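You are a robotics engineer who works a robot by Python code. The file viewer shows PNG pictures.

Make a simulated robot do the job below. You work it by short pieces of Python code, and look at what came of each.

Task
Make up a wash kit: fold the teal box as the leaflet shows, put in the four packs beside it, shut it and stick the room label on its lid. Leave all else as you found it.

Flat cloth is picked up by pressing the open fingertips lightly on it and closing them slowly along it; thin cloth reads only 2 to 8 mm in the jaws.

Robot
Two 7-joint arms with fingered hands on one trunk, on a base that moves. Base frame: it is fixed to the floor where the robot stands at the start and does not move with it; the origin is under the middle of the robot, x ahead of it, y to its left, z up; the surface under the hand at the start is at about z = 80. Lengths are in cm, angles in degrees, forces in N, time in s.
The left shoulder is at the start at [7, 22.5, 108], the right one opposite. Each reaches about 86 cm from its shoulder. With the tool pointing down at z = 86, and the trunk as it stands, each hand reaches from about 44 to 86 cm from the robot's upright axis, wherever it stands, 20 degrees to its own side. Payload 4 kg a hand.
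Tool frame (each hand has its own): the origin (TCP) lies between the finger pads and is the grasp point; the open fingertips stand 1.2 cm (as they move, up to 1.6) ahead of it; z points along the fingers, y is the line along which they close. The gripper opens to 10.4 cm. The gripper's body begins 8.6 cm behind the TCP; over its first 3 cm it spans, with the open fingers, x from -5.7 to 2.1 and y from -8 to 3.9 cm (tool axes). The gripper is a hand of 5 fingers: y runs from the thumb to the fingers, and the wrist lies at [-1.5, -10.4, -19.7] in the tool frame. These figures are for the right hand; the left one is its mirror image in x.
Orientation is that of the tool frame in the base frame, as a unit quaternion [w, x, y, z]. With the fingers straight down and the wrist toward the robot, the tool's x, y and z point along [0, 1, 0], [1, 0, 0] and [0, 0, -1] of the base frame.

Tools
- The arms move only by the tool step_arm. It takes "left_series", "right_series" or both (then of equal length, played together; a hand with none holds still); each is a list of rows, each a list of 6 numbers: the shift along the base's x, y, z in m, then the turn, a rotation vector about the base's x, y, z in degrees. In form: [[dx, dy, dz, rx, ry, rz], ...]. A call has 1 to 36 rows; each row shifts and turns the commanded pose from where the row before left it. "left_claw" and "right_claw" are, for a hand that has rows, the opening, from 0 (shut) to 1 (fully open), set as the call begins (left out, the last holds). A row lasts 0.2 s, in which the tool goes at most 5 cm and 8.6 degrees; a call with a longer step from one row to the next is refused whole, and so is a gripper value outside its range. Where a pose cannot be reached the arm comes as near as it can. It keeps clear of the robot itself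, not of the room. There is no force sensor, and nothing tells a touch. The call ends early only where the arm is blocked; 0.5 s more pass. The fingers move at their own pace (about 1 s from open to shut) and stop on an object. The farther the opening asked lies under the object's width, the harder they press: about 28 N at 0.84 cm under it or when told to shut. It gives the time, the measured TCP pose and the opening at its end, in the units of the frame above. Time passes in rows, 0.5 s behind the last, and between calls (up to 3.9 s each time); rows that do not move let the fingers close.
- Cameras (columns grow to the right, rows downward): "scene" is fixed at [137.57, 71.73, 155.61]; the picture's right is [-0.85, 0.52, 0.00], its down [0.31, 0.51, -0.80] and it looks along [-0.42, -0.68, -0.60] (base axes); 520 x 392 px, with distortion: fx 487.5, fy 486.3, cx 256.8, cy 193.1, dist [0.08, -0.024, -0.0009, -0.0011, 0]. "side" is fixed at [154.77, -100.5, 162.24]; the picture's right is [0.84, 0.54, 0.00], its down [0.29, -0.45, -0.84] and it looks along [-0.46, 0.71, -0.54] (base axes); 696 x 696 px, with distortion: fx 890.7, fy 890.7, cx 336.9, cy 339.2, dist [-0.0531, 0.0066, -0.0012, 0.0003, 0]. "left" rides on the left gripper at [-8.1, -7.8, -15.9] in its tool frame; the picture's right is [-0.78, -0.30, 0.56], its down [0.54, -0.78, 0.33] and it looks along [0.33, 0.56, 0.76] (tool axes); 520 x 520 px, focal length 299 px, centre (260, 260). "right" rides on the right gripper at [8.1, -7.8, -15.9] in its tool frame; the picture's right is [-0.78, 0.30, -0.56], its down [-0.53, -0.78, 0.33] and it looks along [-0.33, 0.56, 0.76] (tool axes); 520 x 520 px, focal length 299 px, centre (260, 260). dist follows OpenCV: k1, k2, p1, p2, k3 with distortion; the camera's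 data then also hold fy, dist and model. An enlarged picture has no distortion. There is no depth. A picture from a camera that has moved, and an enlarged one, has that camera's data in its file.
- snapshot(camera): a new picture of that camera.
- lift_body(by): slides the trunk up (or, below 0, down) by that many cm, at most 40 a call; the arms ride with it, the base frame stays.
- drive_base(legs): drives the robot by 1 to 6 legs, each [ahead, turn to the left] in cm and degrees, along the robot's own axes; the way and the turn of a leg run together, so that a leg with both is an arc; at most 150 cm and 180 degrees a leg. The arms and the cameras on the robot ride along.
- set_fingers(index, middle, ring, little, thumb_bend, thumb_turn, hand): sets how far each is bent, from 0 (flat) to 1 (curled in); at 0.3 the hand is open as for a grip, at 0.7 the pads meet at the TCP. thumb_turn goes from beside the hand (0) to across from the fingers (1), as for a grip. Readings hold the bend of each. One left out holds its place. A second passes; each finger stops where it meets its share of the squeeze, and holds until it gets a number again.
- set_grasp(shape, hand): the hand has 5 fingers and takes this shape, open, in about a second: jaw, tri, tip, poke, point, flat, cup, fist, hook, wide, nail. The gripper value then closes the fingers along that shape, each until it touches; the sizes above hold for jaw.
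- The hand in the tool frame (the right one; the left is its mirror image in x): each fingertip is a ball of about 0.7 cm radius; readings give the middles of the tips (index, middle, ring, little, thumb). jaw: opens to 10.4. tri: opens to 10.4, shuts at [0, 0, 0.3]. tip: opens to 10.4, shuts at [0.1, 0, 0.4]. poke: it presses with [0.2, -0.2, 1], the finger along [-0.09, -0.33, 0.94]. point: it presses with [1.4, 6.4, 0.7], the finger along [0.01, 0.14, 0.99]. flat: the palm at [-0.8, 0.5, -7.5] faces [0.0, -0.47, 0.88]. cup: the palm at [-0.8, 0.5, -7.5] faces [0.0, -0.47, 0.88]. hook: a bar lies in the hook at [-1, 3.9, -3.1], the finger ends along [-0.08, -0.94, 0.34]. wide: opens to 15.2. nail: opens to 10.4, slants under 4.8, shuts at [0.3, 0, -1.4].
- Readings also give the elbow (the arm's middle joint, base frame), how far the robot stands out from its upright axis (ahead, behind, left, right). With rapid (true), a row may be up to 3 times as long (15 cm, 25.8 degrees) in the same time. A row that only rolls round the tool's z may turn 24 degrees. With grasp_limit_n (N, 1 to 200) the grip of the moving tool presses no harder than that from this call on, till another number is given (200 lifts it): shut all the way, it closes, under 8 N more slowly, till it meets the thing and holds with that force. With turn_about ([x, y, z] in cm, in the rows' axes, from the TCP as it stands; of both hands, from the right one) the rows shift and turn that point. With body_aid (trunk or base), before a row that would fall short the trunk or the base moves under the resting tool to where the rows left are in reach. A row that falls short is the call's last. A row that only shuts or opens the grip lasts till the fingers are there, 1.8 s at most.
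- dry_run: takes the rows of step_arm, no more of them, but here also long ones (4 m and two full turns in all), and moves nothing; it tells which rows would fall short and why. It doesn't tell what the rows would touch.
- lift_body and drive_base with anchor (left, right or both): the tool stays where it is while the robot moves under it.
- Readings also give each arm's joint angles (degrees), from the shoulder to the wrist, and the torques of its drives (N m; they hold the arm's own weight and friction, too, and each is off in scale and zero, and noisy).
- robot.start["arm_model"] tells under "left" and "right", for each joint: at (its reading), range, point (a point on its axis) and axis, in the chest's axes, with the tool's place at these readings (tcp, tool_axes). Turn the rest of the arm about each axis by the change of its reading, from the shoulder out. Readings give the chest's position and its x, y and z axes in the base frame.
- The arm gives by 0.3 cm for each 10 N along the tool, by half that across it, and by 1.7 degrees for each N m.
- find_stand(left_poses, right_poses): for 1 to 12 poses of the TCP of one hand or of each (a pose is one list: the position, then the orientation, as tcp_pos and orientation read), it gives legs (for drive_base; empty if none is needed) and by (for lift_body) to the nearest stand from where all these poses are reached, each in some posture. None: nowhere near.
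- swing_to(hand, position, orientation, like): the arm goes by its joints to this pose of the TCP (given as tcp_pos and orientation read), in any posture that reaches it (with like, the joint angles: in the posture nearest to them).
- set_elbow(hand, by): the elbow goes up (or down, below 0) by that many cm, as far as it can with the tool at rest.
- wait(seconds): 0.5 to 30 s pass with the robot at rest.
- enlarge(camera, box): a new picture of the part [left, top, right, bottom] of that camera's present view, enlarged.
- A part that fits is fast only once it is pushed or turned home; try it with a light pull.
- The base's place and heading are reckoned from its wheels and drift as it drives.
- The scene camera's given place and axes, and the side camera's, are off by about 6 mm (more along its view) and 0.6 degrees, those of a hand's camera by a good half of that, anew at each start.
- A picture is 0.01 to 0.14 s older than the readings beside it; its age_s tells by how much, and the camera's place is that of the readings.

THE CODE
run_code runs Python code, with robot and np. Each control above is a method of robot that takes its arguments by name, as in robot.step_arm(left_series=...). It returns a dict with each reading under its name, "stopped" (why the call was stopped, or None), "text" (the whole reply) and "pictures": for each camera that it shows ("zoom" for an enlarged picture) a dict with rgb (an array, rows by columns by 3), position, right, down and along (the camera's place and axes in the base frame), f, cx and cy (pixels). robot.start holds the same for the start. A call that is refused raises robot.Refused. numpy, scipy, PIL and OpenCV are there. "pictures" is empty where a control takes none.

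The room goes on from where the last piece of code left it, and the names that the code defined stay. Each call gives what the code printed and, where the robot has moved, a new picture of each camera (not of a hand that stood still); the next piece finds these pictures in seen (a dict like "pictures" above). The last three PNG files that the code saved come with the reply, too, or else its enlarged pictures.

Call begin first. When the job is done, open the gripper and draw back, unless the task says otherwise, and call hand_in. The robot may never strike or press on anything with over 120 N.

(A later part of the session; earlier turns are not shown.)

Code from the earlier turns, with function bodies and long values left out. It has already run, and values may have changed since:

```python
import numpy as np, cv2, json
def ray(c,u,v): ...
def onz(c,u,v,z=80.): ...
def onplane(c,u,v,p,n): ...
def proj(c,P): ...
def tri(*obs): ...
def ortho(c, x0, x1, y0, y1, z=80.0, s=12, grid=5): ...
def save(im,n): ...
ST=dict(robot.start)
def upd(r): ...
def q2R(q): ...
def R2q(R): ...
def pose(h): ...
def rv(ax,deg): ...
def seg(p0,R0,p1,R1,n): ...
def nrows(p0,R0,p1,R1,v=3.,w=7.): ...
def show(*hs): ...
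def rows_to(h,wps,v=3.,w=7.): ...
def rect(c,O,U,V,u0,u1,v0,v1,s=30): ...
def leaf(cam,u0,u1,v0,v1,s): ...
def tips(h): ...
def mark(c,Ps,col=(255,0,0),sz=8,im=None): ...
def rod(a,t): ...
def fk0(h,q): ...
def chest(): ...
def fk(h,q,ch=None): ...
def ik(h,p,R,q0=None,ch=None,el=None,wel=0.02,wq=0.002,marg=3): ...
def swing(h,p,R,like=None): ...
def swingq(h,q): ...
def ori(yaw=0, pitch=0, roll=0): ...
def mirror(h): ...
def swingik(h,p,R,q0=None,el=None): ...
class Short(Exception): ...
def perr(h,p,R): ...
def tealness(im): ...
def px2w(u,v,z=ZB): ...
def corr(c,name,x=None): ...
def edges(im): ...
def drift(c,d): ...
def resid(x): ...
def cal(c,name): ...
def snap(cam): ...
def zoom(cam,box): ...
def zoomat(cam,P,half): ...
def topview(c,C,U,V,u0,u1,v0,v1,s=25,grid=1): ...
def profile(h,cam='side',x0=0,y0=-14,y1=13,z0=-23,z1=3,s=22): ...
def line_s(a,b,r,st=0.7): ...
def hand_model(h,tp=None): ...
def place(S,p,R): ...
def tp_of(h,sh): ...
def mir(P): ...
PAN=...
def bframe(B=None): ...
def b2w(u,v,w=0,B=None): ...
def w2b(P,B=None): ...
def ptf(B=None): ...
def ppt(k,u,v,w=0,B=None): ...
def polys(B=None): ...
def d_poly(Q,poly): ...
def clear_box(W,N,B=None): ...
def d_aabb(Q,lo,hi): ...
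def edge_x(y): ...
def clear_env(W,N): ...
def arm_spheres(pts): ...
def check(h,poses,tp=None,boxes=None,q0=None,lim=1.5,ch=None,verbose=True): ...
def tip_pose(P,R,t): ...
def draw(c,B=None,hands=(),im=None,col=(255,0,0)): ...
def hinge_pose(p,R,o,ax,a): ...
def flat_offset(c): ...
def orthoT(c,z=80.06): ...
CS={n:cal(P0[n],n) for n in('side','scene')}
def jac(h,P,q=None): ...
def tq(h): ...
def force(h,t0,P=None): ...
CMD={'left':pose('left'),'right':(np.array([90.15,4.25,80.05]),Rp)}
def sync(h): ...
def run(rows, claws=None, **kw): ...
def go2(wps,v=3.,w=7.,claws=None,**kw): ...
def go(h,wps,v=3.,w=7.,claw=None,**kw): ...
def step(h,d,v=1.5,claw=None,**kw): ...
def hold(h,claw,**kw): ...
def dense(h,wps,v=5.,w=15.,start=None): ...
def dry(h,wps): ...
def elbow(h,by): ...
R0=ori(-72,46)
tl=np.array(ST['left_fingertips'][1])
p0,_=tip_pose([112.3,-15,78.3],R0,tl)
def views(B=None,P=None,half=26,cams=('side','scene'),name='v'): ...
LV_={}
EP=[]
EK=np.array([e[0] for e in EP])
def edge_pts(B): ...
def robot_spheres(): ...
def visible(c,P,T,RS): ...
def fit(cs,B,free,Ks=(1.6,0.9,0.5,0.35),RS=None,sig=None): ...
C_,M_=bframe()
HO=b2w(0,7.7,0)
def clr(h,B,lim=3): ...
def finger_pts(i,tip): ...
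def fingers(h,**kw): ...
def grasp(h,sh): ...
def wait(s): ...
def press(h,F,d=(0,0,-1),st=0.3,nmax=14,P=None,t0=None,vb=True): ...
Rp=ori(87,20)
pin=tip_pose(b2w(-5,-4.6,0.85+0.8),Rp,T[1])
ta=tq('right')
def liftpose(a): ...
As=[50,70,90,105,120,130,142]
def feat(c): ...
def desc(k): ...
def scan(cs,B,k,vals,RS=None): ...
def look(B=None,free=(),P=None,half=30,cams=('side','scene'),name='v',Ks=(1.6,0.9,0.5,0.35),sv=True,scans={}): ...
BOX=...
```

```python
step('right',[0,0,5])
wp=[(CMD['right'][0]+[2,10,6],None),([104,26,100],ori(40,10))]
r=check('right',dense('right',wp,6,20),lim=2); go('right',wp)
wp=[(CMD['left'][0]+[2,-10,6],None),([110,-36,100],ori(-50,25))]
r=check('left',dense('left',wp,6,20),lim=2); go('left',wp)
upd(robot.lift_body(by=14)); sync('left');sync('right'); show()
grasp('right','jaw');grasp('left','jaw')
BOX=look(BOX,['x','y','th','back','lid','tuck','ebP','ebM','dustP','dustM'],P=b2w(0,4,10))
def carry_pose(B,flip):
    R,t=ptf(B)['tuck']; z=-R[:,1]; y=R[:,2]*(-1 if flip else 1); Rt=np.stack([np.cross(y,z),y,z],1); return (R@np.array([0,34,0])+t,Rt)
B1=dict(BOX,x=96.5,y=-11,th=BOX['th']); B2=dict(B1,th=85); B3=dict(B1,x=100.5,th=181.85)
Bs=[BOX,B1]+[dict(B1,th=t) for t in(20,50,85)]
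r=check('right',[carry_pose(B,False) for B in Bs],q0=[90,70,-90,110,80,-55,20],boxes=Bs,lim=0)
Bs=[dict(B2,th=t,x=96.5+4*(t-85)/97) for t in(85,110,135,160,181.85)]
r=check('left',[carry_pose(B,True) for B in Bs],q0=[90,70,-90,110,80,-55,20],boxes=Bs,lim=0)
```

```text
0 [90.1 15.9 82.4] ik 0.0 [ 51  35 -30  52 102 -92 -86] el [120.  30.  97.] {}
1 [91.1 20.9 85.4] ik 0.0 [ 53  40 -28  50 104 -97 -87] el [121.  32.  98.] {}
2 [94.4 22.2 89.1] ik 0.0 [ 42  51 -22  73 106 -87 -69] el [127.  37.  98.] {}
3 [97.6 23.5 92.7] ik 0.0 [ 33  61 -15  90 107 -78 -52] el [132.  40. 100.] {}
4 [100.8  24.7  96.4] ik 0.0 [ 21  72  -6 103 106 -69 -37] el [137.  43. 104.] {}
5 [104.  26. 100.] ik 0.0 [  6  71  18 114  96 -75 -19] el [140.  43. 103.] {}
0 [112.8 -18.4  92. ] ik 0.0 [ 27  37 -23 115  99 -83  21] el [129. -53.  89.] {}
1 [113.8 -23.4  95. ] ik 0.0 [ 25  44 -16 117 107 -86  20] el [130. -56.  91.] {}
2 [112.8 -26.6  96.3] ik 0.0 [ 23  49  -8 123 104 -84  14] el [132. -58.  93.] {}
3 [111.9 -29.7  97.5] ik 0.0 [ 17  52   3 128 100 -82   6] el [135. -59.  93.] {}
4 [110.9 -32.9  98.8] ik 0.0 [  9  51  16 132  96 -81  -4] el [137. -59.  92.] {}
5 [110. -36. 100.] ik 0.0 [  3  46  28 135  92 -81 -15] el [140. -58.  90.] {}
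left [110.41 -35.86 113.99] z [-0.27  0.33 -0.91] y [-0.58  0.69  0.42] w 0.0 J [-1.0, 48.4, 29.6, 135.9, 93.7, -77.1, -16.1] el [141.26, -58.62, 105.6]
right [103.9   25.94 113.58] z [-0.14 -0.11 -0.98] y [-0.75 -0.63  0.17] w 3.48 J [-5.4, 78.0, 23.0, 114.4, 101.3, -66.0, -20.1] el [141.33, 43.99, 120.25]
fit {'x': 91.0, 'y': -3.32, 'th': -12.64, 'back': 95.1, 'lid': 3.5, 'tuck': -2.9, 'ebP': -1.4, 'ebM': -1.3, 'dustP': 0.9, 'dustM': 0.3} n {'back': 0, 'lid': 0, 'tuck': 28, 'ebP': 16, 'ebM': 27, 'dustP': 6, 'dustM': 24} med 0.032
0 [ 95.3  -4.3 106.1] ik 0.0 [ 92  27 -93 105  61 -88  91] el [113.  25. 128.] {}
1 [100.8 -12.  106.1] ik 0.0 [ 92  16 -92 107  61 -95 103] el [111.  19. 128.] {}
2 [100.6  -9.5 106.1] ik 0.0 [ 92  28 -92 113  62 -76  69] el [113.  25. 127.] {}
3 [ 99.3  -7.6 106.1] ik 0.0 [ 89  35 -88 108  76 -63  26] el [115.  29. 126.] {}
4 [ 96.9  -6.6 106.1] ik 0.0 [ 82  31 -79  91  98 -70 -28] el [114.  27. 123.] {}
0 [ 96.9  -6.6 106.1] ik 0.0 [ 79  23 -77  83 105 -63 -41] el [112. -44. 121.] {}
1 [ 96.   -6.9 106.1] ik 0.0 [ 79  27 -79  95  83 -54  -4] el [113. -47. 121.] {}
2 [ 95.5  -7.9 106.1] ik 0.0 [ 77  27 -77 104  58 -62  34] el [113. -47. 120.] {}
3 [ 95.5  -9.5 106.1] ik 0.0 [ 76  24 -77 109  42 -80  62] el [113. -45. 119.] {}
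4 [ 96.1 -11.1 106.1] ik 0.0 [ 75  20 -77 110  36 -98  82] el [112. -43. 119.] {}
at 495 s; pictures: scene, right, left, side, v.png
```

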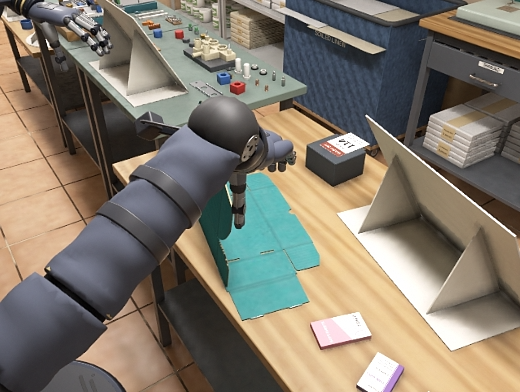

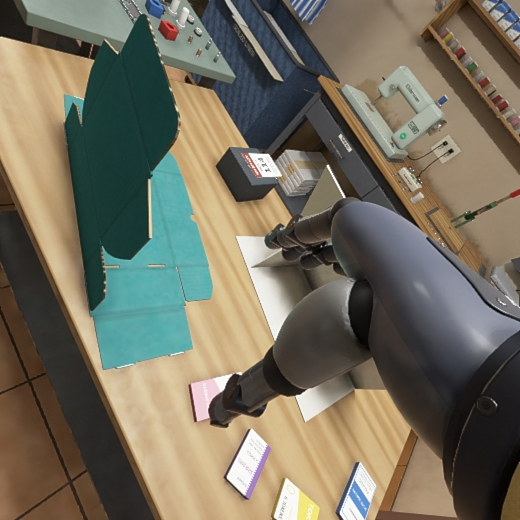

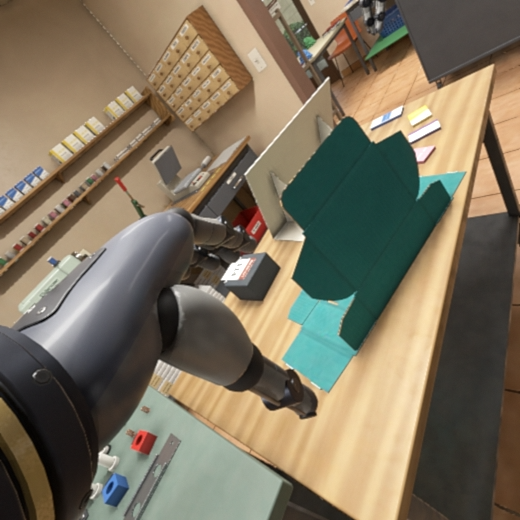

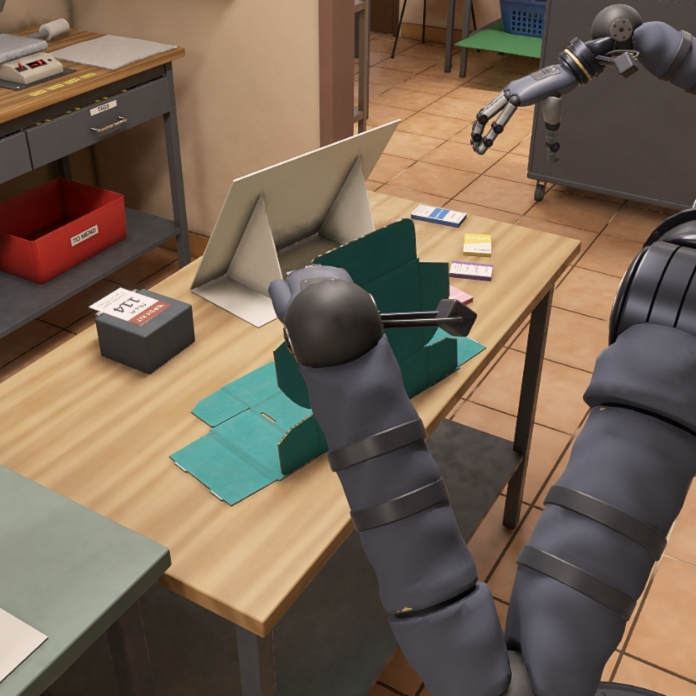

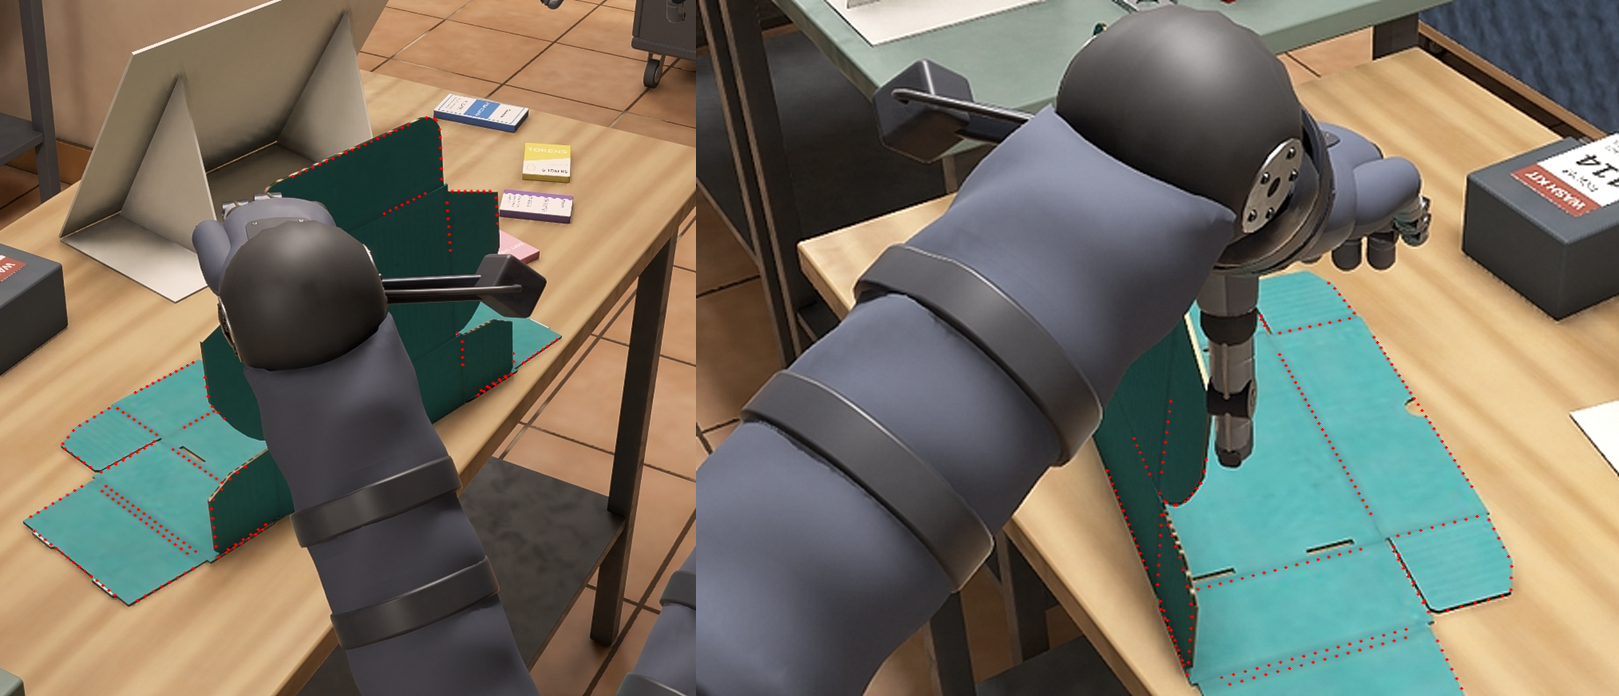

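```python
PARK={'left':(np.array([120,-46,86.]),ori(-5,25)),'right':(np.array([120,25,86.]),ori(5,25))}
def safe(h,wps,lim=1.0,v=3.,w=7.,B=None,ignore=(),**kw):
    ps=dense(h,wps,3,10); res=check(h,ps,boxes=[B or BOX]*len(ps),verbose=False); bad=[]
    for i,(q,e,c) in enumerate(res):
        b={k:x for k,x in c.items() if x[0]<lim and k not in ignore}
        if b or e>0.5: bad.append((i,ps[i][0].round(1).tolist(),round(e,1),b))
    if bad:
        for b in bad: print('BAD',b)
        raise Short('unsafe path')
    return go(h,wps,v=v,w=w,**kw)
safe('left',[([115,-46,98],ori(-20,25)),PARK['left']])
pg,Rg=carry_pose(BOX,False); print(pg)
safe('right',[([100,12,118],ori(15,0)),(pg-Rg[:,2]*9,Rg)]); hold('right',0.45)
safe('right',[(pg,Rg)],v=2); show('right')
hold('right',0.12,grasp_limit_n=8); print(ST['right_grip_width'],ST['right_fingertips'])
hold('right',0.0,grasp_limit_n=8); wait(1); print(ST['right_grip_width'],ST['right_fingertips'])
BOX=look(BOX,['x','y','th','back','lid','tuck'],P=b2w(0,4,14),cams=('side','scene','right'))
```

```text
[ 95.29  -4.29 106.08]
BAD (10, [95.3, -1.4, 115.5], 2.4, {})
BAD (11, [94.4, -4.1, 115.0], 5.9, {})
Traceback (most recent call last):
  File "code50", line 14, in <module>
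    safe('right',[([100,12,118],ori(15,0)),(pg-Rg[:,2]*9,Rg)]); hold('right',0.45)
    ~~~~^^^^^^^^^^^^^^^^^^^^^^^^^^^^^^^^^^^^^^^^^^^^^^^^^^^^^^
  File "code50", line 10, in safe
    raise Short('unsafe path')
Short: unsafe path
at 498 s; pictures: scene, left, side
```

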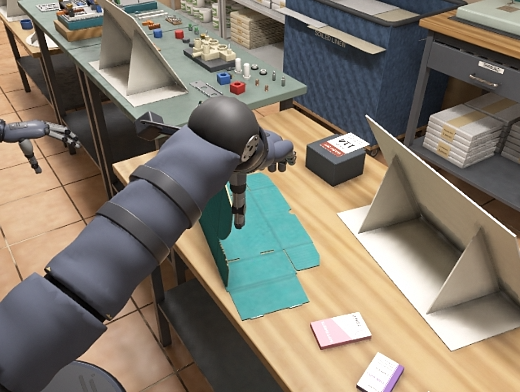

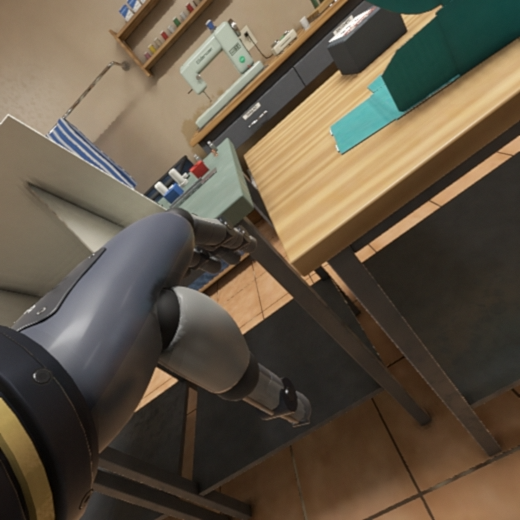

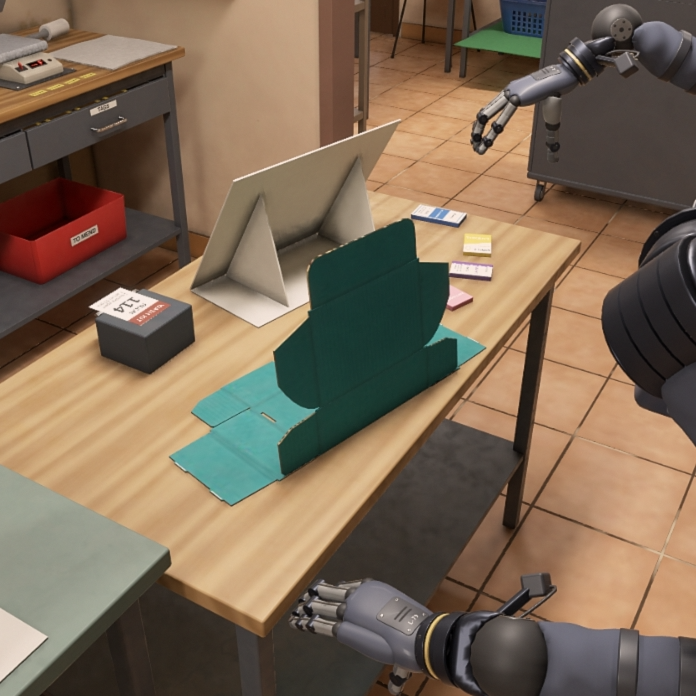

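```python
safe('right',[([100,12,118],ori(15,0))]); elbow('right',15); show('right')
safe('right',[(pg-Rg[:,2]*8,Rg)]); hold('right',0.45)
safe('right',[(pg,Rg)],v=2); show('right')
hold('right',0.12,grasp_limit_n=8); print(ST['right_grip_width'],ST['right_fingertips'])
hold('right',0.0,grasp_limit_n=8); wait(1); print(ST['right_grip_width'],ST['right_fingertips'])
BOX=look(BOX,['x','y','th','back','lid','tuck'],P=b2w(0,4,14),cams=('side','scene','right'))
```

```text
right [100.05  12.01 117.98] z [-0. -0. -1.] y [-0.97 -0.26  0.  ] w 10.31 J [-15.3, 146.3, 14.1, 121.3, 110.8, -24.9, 38.1] el [133.43, 29.8, 152.73]
BAD (4, [95.4, -1.4, 114.7], 2.6, {})
BAD (5, [94.5, -4.1, 114.0], 6.1, {})
Traceback (most recent call last):
  File "code51", line 3, in <module>
    safe('right',[(pg-Rg[:,2]*8,Rg)]); hold('right',0.45)
    ~~~~^^^^^^^^^^^^^^^^^^^^^^^^^^^^^
  File "code50", line 10, in safe
    raise Short('unsafe path')
Short: unsafe path
at 503 s; pictures: scene, right, side
```

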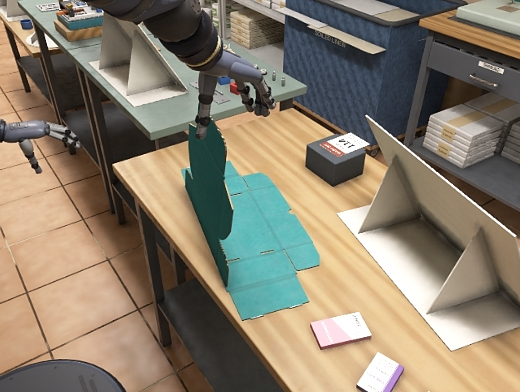

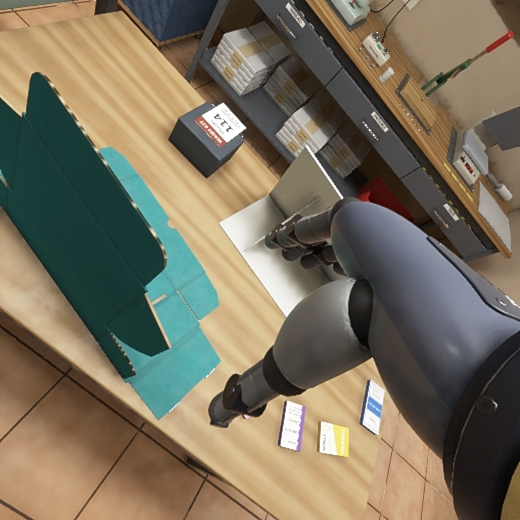

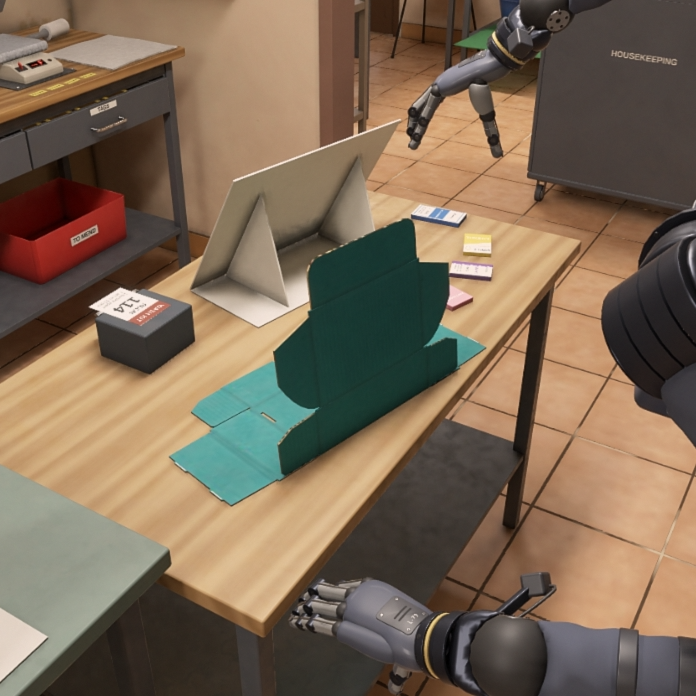

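```python
elbow('right',-35); show('right')
r=check('right',dense('right',[(pg-Rg[:,2]*8,Rg),(pg,Rg)],4,12),lim=1); dry('right',[(pg-Rg[:,2]*8,Rg),(pg,Rg)])
```

```text
right [100.06  11.97 117.98] z [-0.  0. -1.] y [-0.97 -0.26  0.  ] w 10.31 J [-65.1, 115.3, 83.4, 121.1, 81.9, -70.6, 44.6] el [128.0, 40.53, 133.04]
0 [ 98.9   8.8 117.2] ik 0.0 [-63 123  79 119  79 -71  56] el [125.  38. 135.] {}
1 [ 97.8   5.6 116.4] ik 0.0 [-63 131  77 117  78 -73  67] el [122.  35. 136.] {}
2 [ 96.7   2.3 115.6] ik 0.0 [-63 139  75 113  77 -75  76] el [119.  32. 138.] {}
3 [ 95.6  -0.9 114.8] ik 1.7 [-63 144  73 110  78 -74  83] el [118.  29. 138.] {}
4 [ 94.5  -4.1 114. ] ik 6.0 [-63 144  72 111  77 -70  90] el [118.  30. 138.] {}
5 [ 94.9  -4.2 110.1] ik 6.6 [-63 144  66 113  74 -65  94] el [118.  30. 138.] {}
6 [ 95.3  -4.3 106.1] ik 7.7 [-63 144  60 115  69 -59  98] el [118.  30. 138.] {}
['right hand would fall short: row 1, 2 (row 1: joint 1, 2 at its end (1 is at the shoulder); short by 3.3 cm and 5.0 degrees; another posture of the arm reaches the last pose; with body_aid the robot looks for a place from which the rows are in reach)']
at 508 s; pictures: scene, side
```

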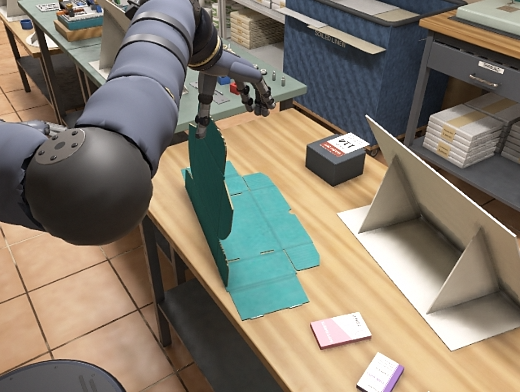

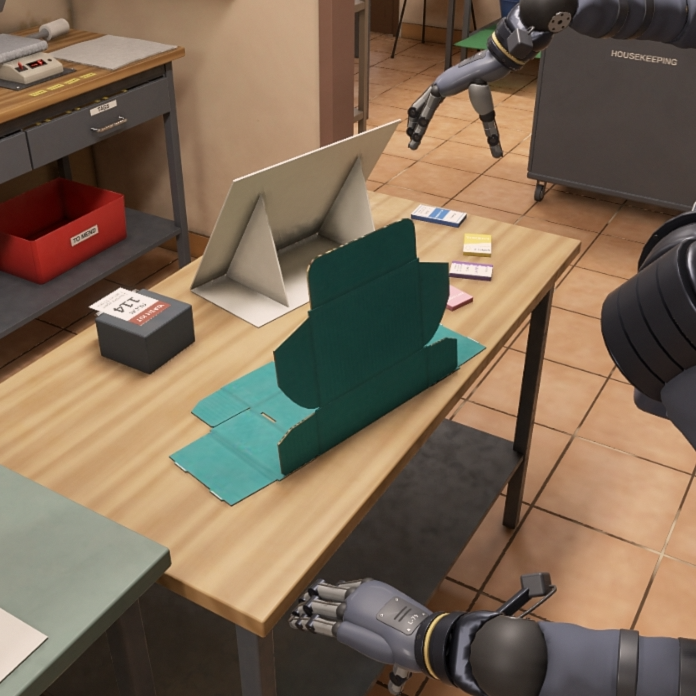

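```python
safe('right',[([104,30,122],ori(10,5))]); show('right')
q,e,pts=ik('right',*CMD['right'],q0=[95,65,-85,110,80,-60,30]); print(q,e,pts[3])
q0=np.array(ST['right_joint angles'])
print([fk('right',q0+(q-q0)*t)[0].round() for t in(.25,.5,.75)])
swing('right',*CMD['right'],like=q); sync('right'); show('right')
safe('right',[([98,12,119],ori(15,0)),(pg-Rg[:,2]*8,Rg)]); hold('right',0.45)
safe('right',[(pg,Rg)],v=2); show('right')
hold('right',0.12,grasp_limit_n=8); print(ST['right_grip_width'],ST['right_fingertips'])
hold('right',0.0,grasp_limit_n=8); wait(1); print(ST['right_grip_width'],ST['right_fingertips'])
BOX=look(BOX,['x','y','th','back','lid','tuck'],P=b2w(0,4,14),cams=('side','scene','right'))
```

```text
right [103.9   30.2  121.84] z [-0.09 -0.01 -1.  ] y [-0.98 -0.17  0.09] w 10.31 J [-44.5, 88.6, 71.7, 115.8, 89.8, -74.1, 16.0] el [141.8, 44.93, 127.31]
[103.38  91.28 -76.44 115.65  90.56 -73.78  15.88] 0.0005932293407185164 [141.64  44.48 127.64]
[array([104.,  29., 122.]), array([104.,  29., 122.]), array([104.,  30., 122.])]
right [104.01  29.99 121.96] z [-0.09 -0.01 -1.  ] y [-0.98 -0.17  0.09] w 10.31 J [-43.7, 89.2, 71.5, 115.5, 90.1, -74.7, 16.3] el [141.39, 44.9, 127.07]
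BAD (11, [95.1, -1.4, 114.9], 2.6, {})
BAD (12, [94.5, -4.1, 114.0], 6.0, {})
Traceback (most recent call last):
  File "code53", line 7, in <module>
    safe('right',[([98,12,119],ori(15,0)),(pg-Rg[:,2]*8,Rg)]); hold('right',0.45)
    ~~~~^^^^^^^^^^^^^^^^^^^^^^^^^^^^^^^^^^^^^^^^^^^^^^^^^^^^^
  File "code50", line 10, in safe
    raise Short('unsafe path')
Short: unsafe path
at 517 s; pictures: scene, right, side
```

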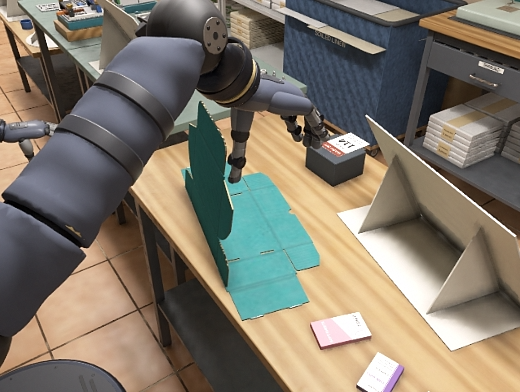

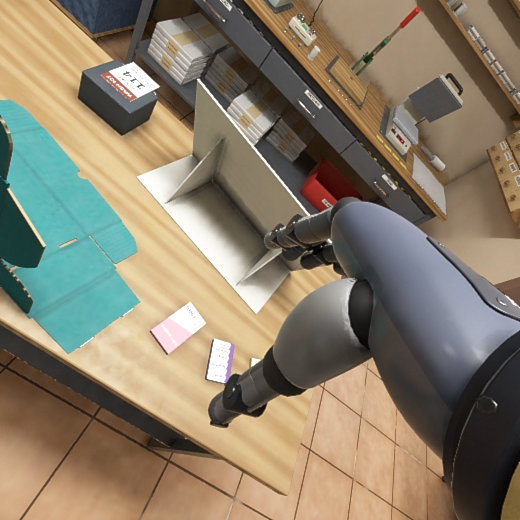

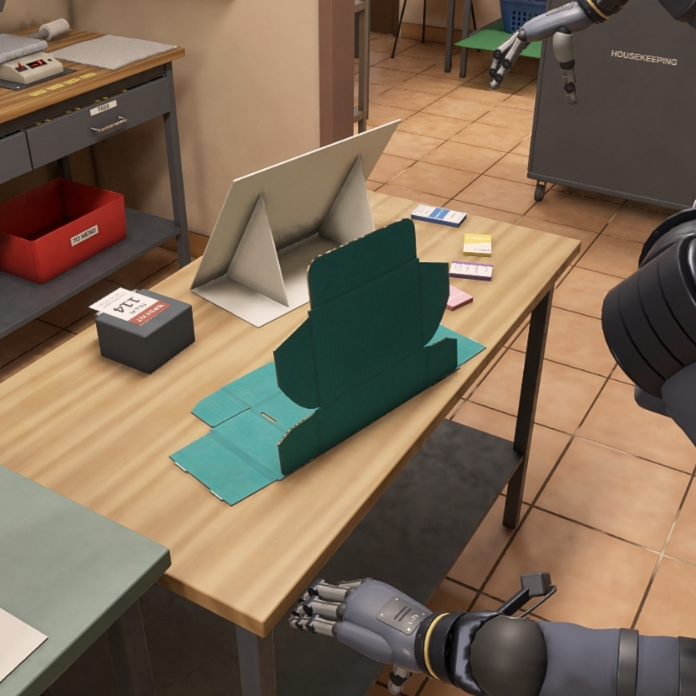

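```python
pt=np.array([94,20,122.]);Rt=ori(10,5)
q,e,pts=ik('right',pt,Rt,q0=[95,55,-85,100,80,-60,30],el=np.array([120,38,126.])); print(q,e,pts[3])
q0=np.array(ST['right_joint angles'])
print([fk('right',q0+(q-q0)*t)[0].round() for t in(.25,.5,.75)])
r=swing('right',pt,Rt,like=q); sync('right'); show('right'); print(r['text'][:300])
```

```text
[ 79.44  62.98 -50.03 106.95  72.87 -84.08  28.38] 0.006423690601324106 [126.4   40.37 124.84]
[array([104.,  33., 120.]), array([101.,  31., 118.]), array([ 97.,  25., 118.])]
right [ 93.94  20.04 121.99] z [-0.08 -0.02 -1.  ] y [-0.98 -0.17  0.09] w 10.31 J [77.4, 62.0, -47.3, 106.7, 72.0, -85.3, 27.9] el [126.13, 40.36, 124.17]
time_s: 523.8
left_tcp_pos: [120.12, -45.83, 86.13]
left_orientation: [-0.148, -0.658, 0.721, 0.162]
left_grip_width: 9.57
left_shape: jaw
left_bend: [0.31, 0.3, 0.3, 0.32, 0.34, 0.97]
left_fingertips: [[-0.6, 5.86, 0.22], [1.11, 5.89, 0.38], [2.85, 5.97, -0.03], [4.25, 5.72, -1.92], [-0.01, -5.85,
at 524 s; pictures: scene, right, side
```

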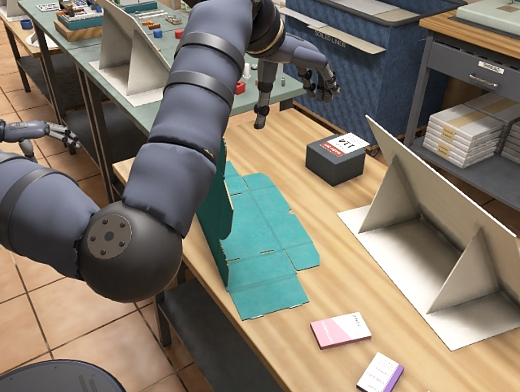

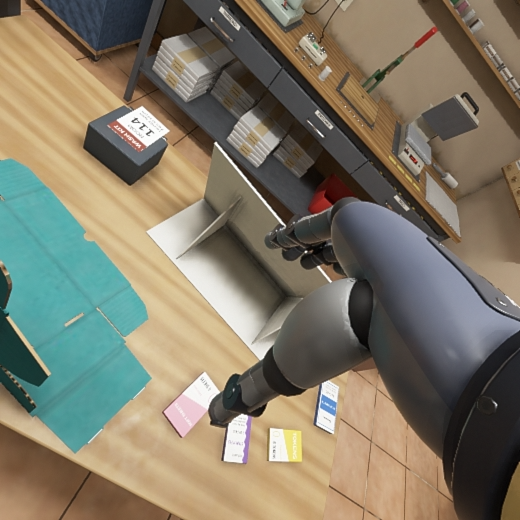

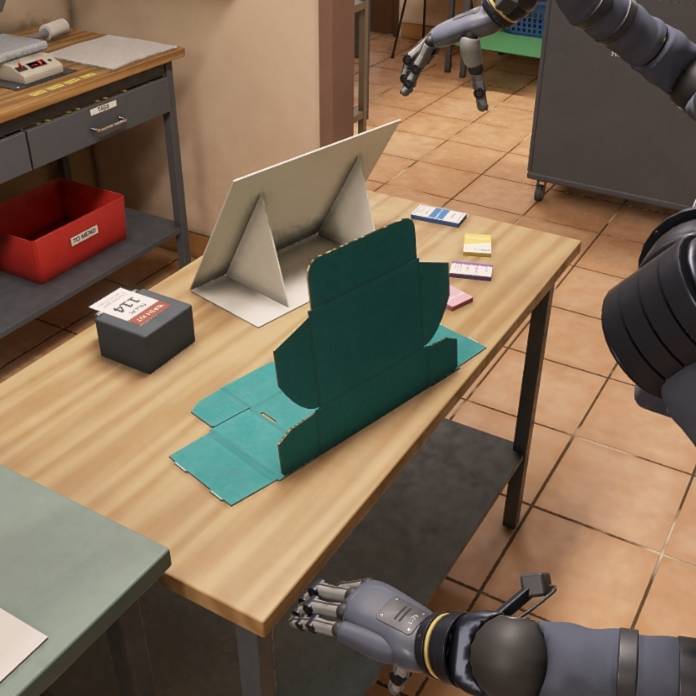

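```python
safe('right',[([95,6,118],ori(0,0)),(pg-Rg[:,2]*8,Rg)]); hold('right',0.45)
safe('right',[(pg,Rg)],v=2); show('right')
hold('right',0.12,grasp_limit_n=8); print(ST['right_grip_width'],ST['right_fingertips'])
hold('right',0.0,grasp_limit_n=8); wait(1); print(ST['right_grip_width'],ST['right_fingertips'])
BOX=look(BOX,['x','y','th','back','lid','tuck'],P=b2w(0,4,14),cams=('side','scene','right'))
```

```text
right [ 95.17  -4.31 106.17] z [ 0.1  -0.02 -0.99] y [-0.97  0.22 -0.1 ] w 4.68 J [80.9, 26.4, -78.3, 105.0, 52.4, -97.9, 84.7] el [112.36, 24.64, 121.98]
1.21 [[0.6, 1.38, 0.5], [-1.03, 1.24, 0.36], [-2.69, 1.4, 0.03], [-4.28, 1.65, -1.19], [-0.03, -1.31, 0.27]]
0.0 [[0.64, 0.27, 0.44], [-1.11, 0.49, 0.26], [-2.84, 0.42, -0.02], [-4.22, 0.33, -1.21], [-0.02, -0.98, 0.34]]
fit {'x': 90.89, 'y': -3.3, 'th': -13.0, 'back': 94.7, 'lid': 2.0, 'tuck': 1.3} n {'back': 0, 'lid': 0, 'tuck': 54} med 0.037
at 535 s; pictures: scene, right, side
```

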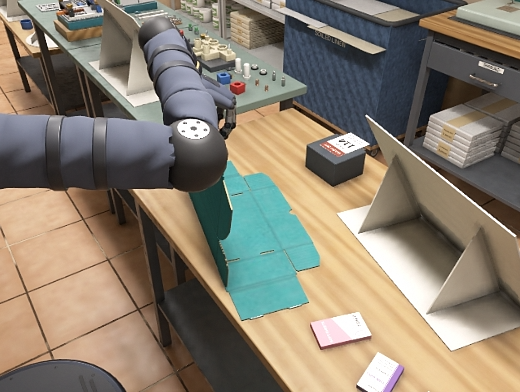

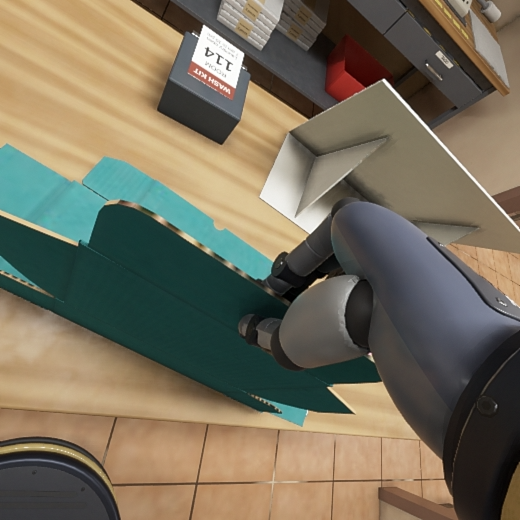

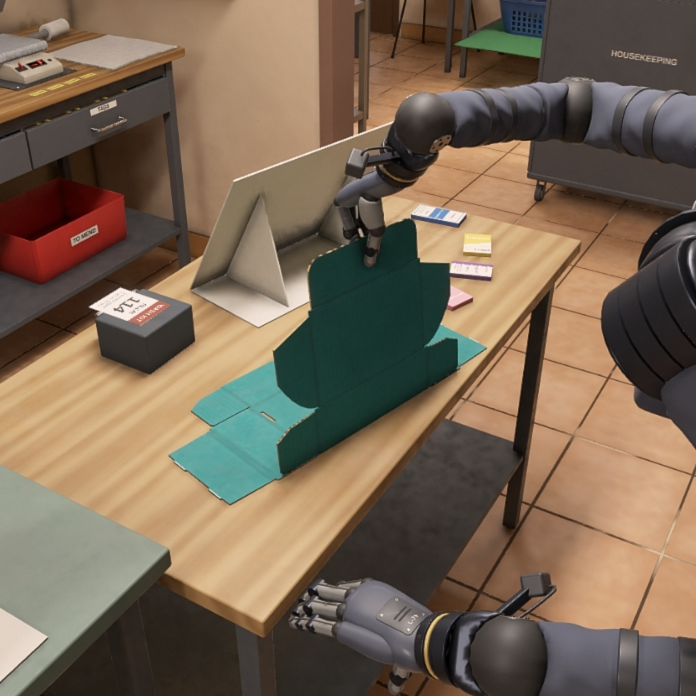

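```python
def rigid(B0,B1,ps,dz=0):
    C0,M0=bframe(B0);C1,M1=bframe(B1);Q=M1@M0.T; return (C1+Q@(ps[0]-C0)+[0,0,dz],Q@ps[1])
Bg=dict(BOX);g0=CMD['right']
step('right',[0,0,1.2],v=0.6)
B1=dict(Bg,x=96.5,y=-11)
go('right',[rigid(Bg,B1,g0,1.2)],v=1)
BOX=look(B1,['x','y','th','z','back','lid'],P=b2w(0,2,10,B1),name='v1',Ks=(3,1.6,.9,.5,.35))
go('right',[rigid(Bg,dict(B1,th=t),g0,1.2) for t in(0,15,30)],v=1,w=3)
BOX=look(dict(BOX,th=30),['x','y','th','z','back','lid'],P=b2w(0,2,10,B1),name='v2',Ks=(3,1.6,.9,.5,.35)); print(ST['right_fingertips'])
```

```text
fit {'x': 95.31, 'y': -10.42, 'th': -15.17, 'z': 80.75, 'back': 93.5, 'lid': 0.3} n {'back': 0, 'lid': 0} med 0.074
fit {'x': 95.35, 'y': -11.34, 'th': 27.13, 'z': 80.69, 'back': 95.0, 'lid': -2.2} n {'back': 0, 'lid': 0} med 0.08
[[0.67, 0.49, 0.49], [-1.08, 0.49, 0.36], [-2.71, 0.41, 0.11], [-4.16, 0.26, -1.06], [0.05, -0.92, 0.29]]
at 547 s; pictures: scene, right, side, v1.png, v2.png
```

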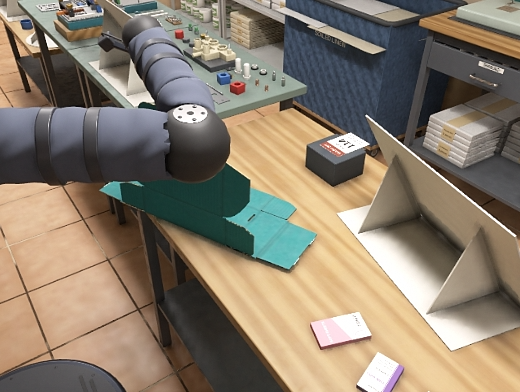

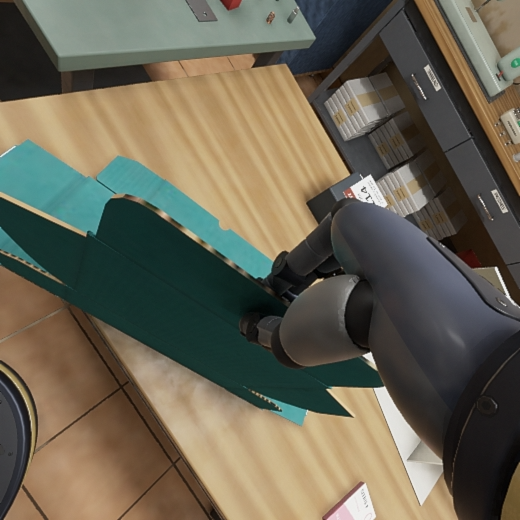

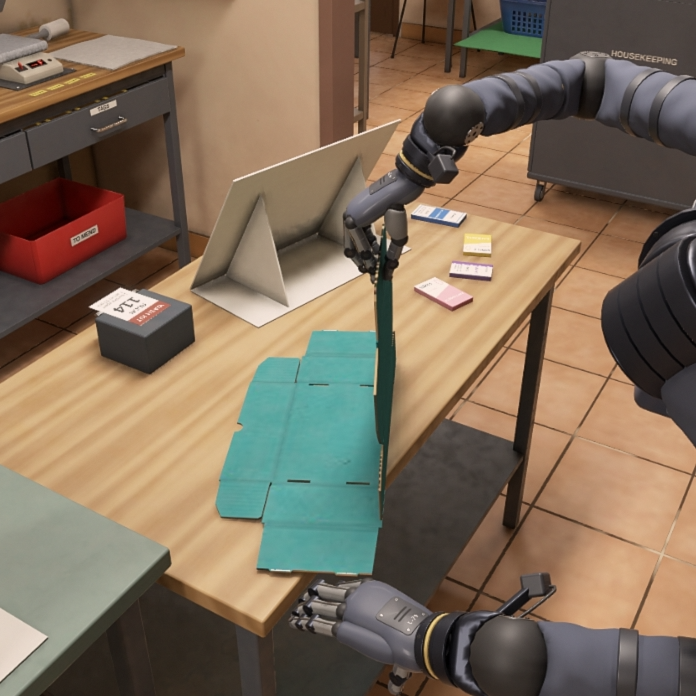

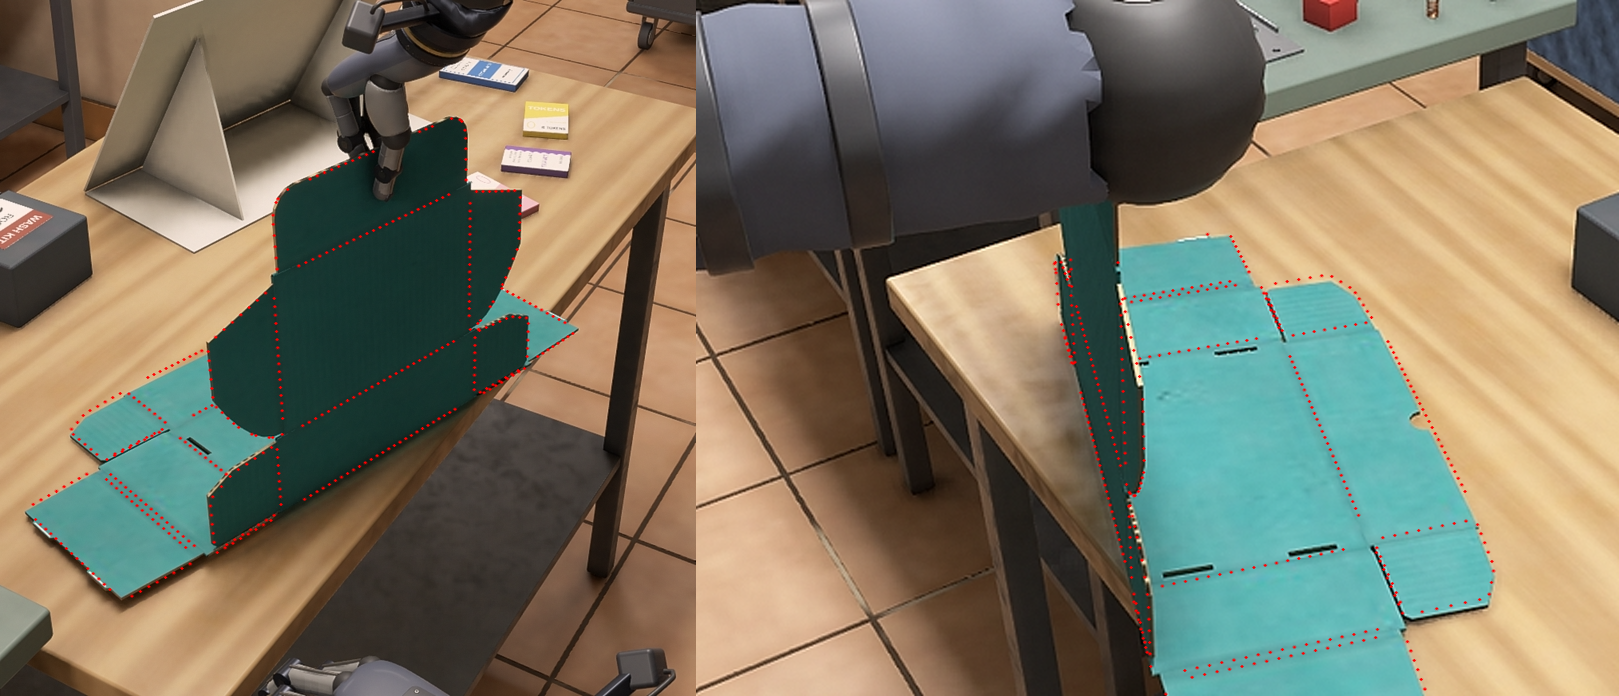

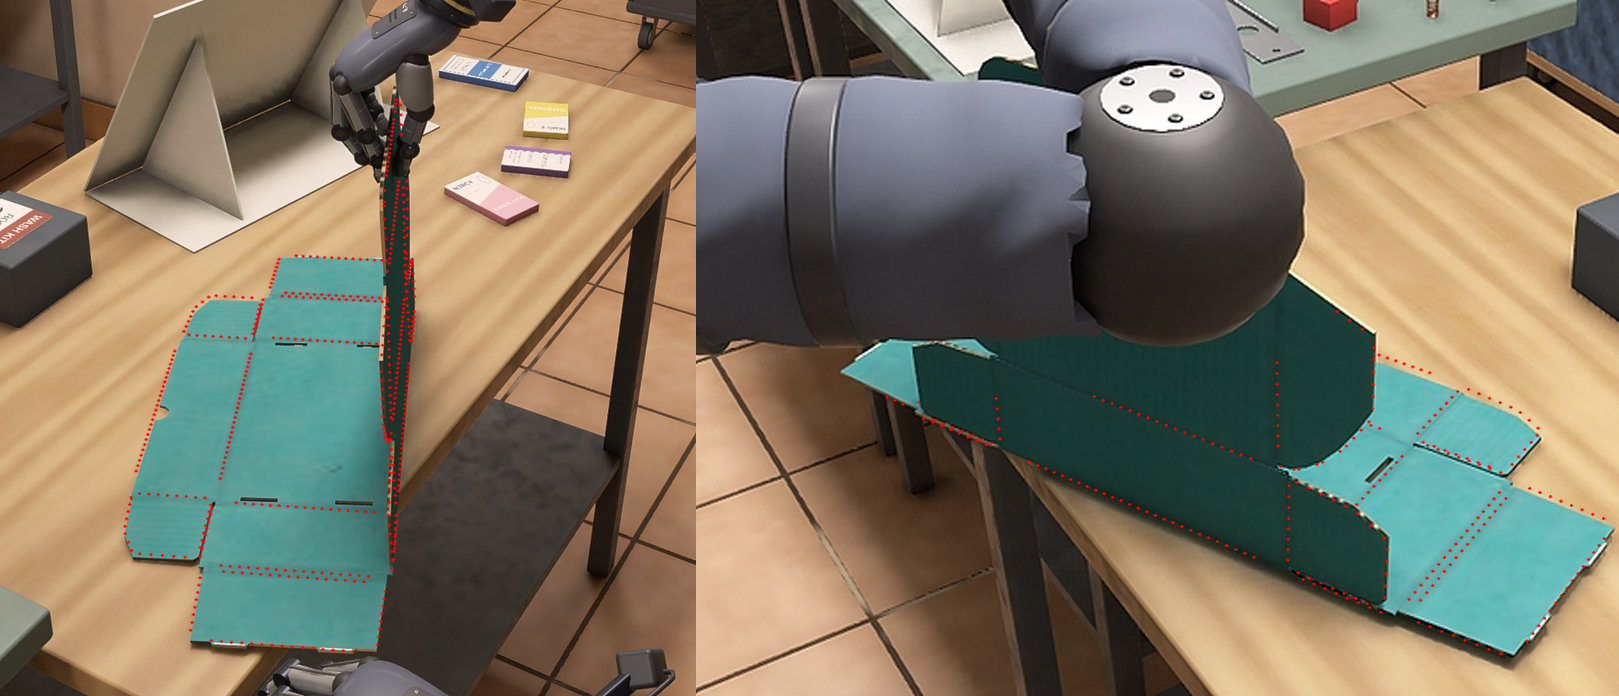

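```python
ths=[45,60,80,100,120,140,160,175,184.5]
Bs=[dict(B1,th=t,x=96.5+3*max(0,t-100)/84) for t in ths]; wp=[rigid(Bg,B,g0,1.2) for B in Bs]
res=check('right',wp,boxes=Bs,lim=-1); r=dry('right',wp)
if 'every row is in reach' in r['text']:
    go('right',wp[:4],v=1,w=3.5); BOX=look(dict(BOX,th=97),['x','y','th','z','back','lid'],P=b2w(0,2,10,B1),name='v1',Ks=(3,1.6,.9,.5,.35))
    go('right',wp[4:],v=1,w=3.5); BOX=look(dict(BOX,th=181.5,x=100),['x','y','th','z','back','lid'],P=b2w(0,2,10,Bs[-1]),name='v2',Ks=(3,1.6,.9,.5,.35))
```

```text
0 [ 99.7  -7.8 107.3] ik 0.0 [ 86  34 -82 110  72 -69  32] el [114.  29. 125.] {}
1 [ 98.7  -7.1 107.3] ik 0.0 [ 84  35 -80 104  82 -67   9] el [115.  29. 124.] {}
2 [ 97.3  -6.6 107.3] ik 0.0 [ 81  32 -76  94  94 -71 -21] el [114.  28. 123.] {}
3 [ 95.7  -6.6 107.3] ik 0.0 [ 81  26 -73  82 103 -80 -47] el [113.  25. 122.] {}
4 [ 94.9  -7.1 107.3] ik 0.0 [ 82  19 -72  70 107 -90 -69] el [111.  21. 123.] {}
5 [ 94.5  -8.1 107.3] ik 0.0 [  83   11  -73   59  108 -101  -90] el [110.  16. 123.] {}
6 [ 94.4  -9.5 107.3] ik 0.0 [  85    3  -76   48  107 -110 -110] el [110.  12. 124.] {}
7 [ 94.7 -10.6 107.3] ik 0.0 [  90   -2  -87   43  113 -112 -126] el [110.   9. 127.] {}
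8 [ 95.  -11.4 107.3] ik 0.0 [  94   -5  -96   41  118 -112 -136] el [110.   7. 128.] {}
['every row is in reach']
fit {'x': 96.54, 'y': -11.93, 'th': 96.97, 'z': 80.9, 'back': 94.0, 'lid': -0.2} n {'back': 0, 'lid': 0} med 0.076
fit {'x': 101.29, 'y': -11.34, 'th': 179.43, 'z': 80.78, 'back': 91.7, 'lid': 1.1} n {'back': 0, 'lid': 0} med 0.079
at 561 s; pictures: scene, right, side, v1.png, v2.png
```

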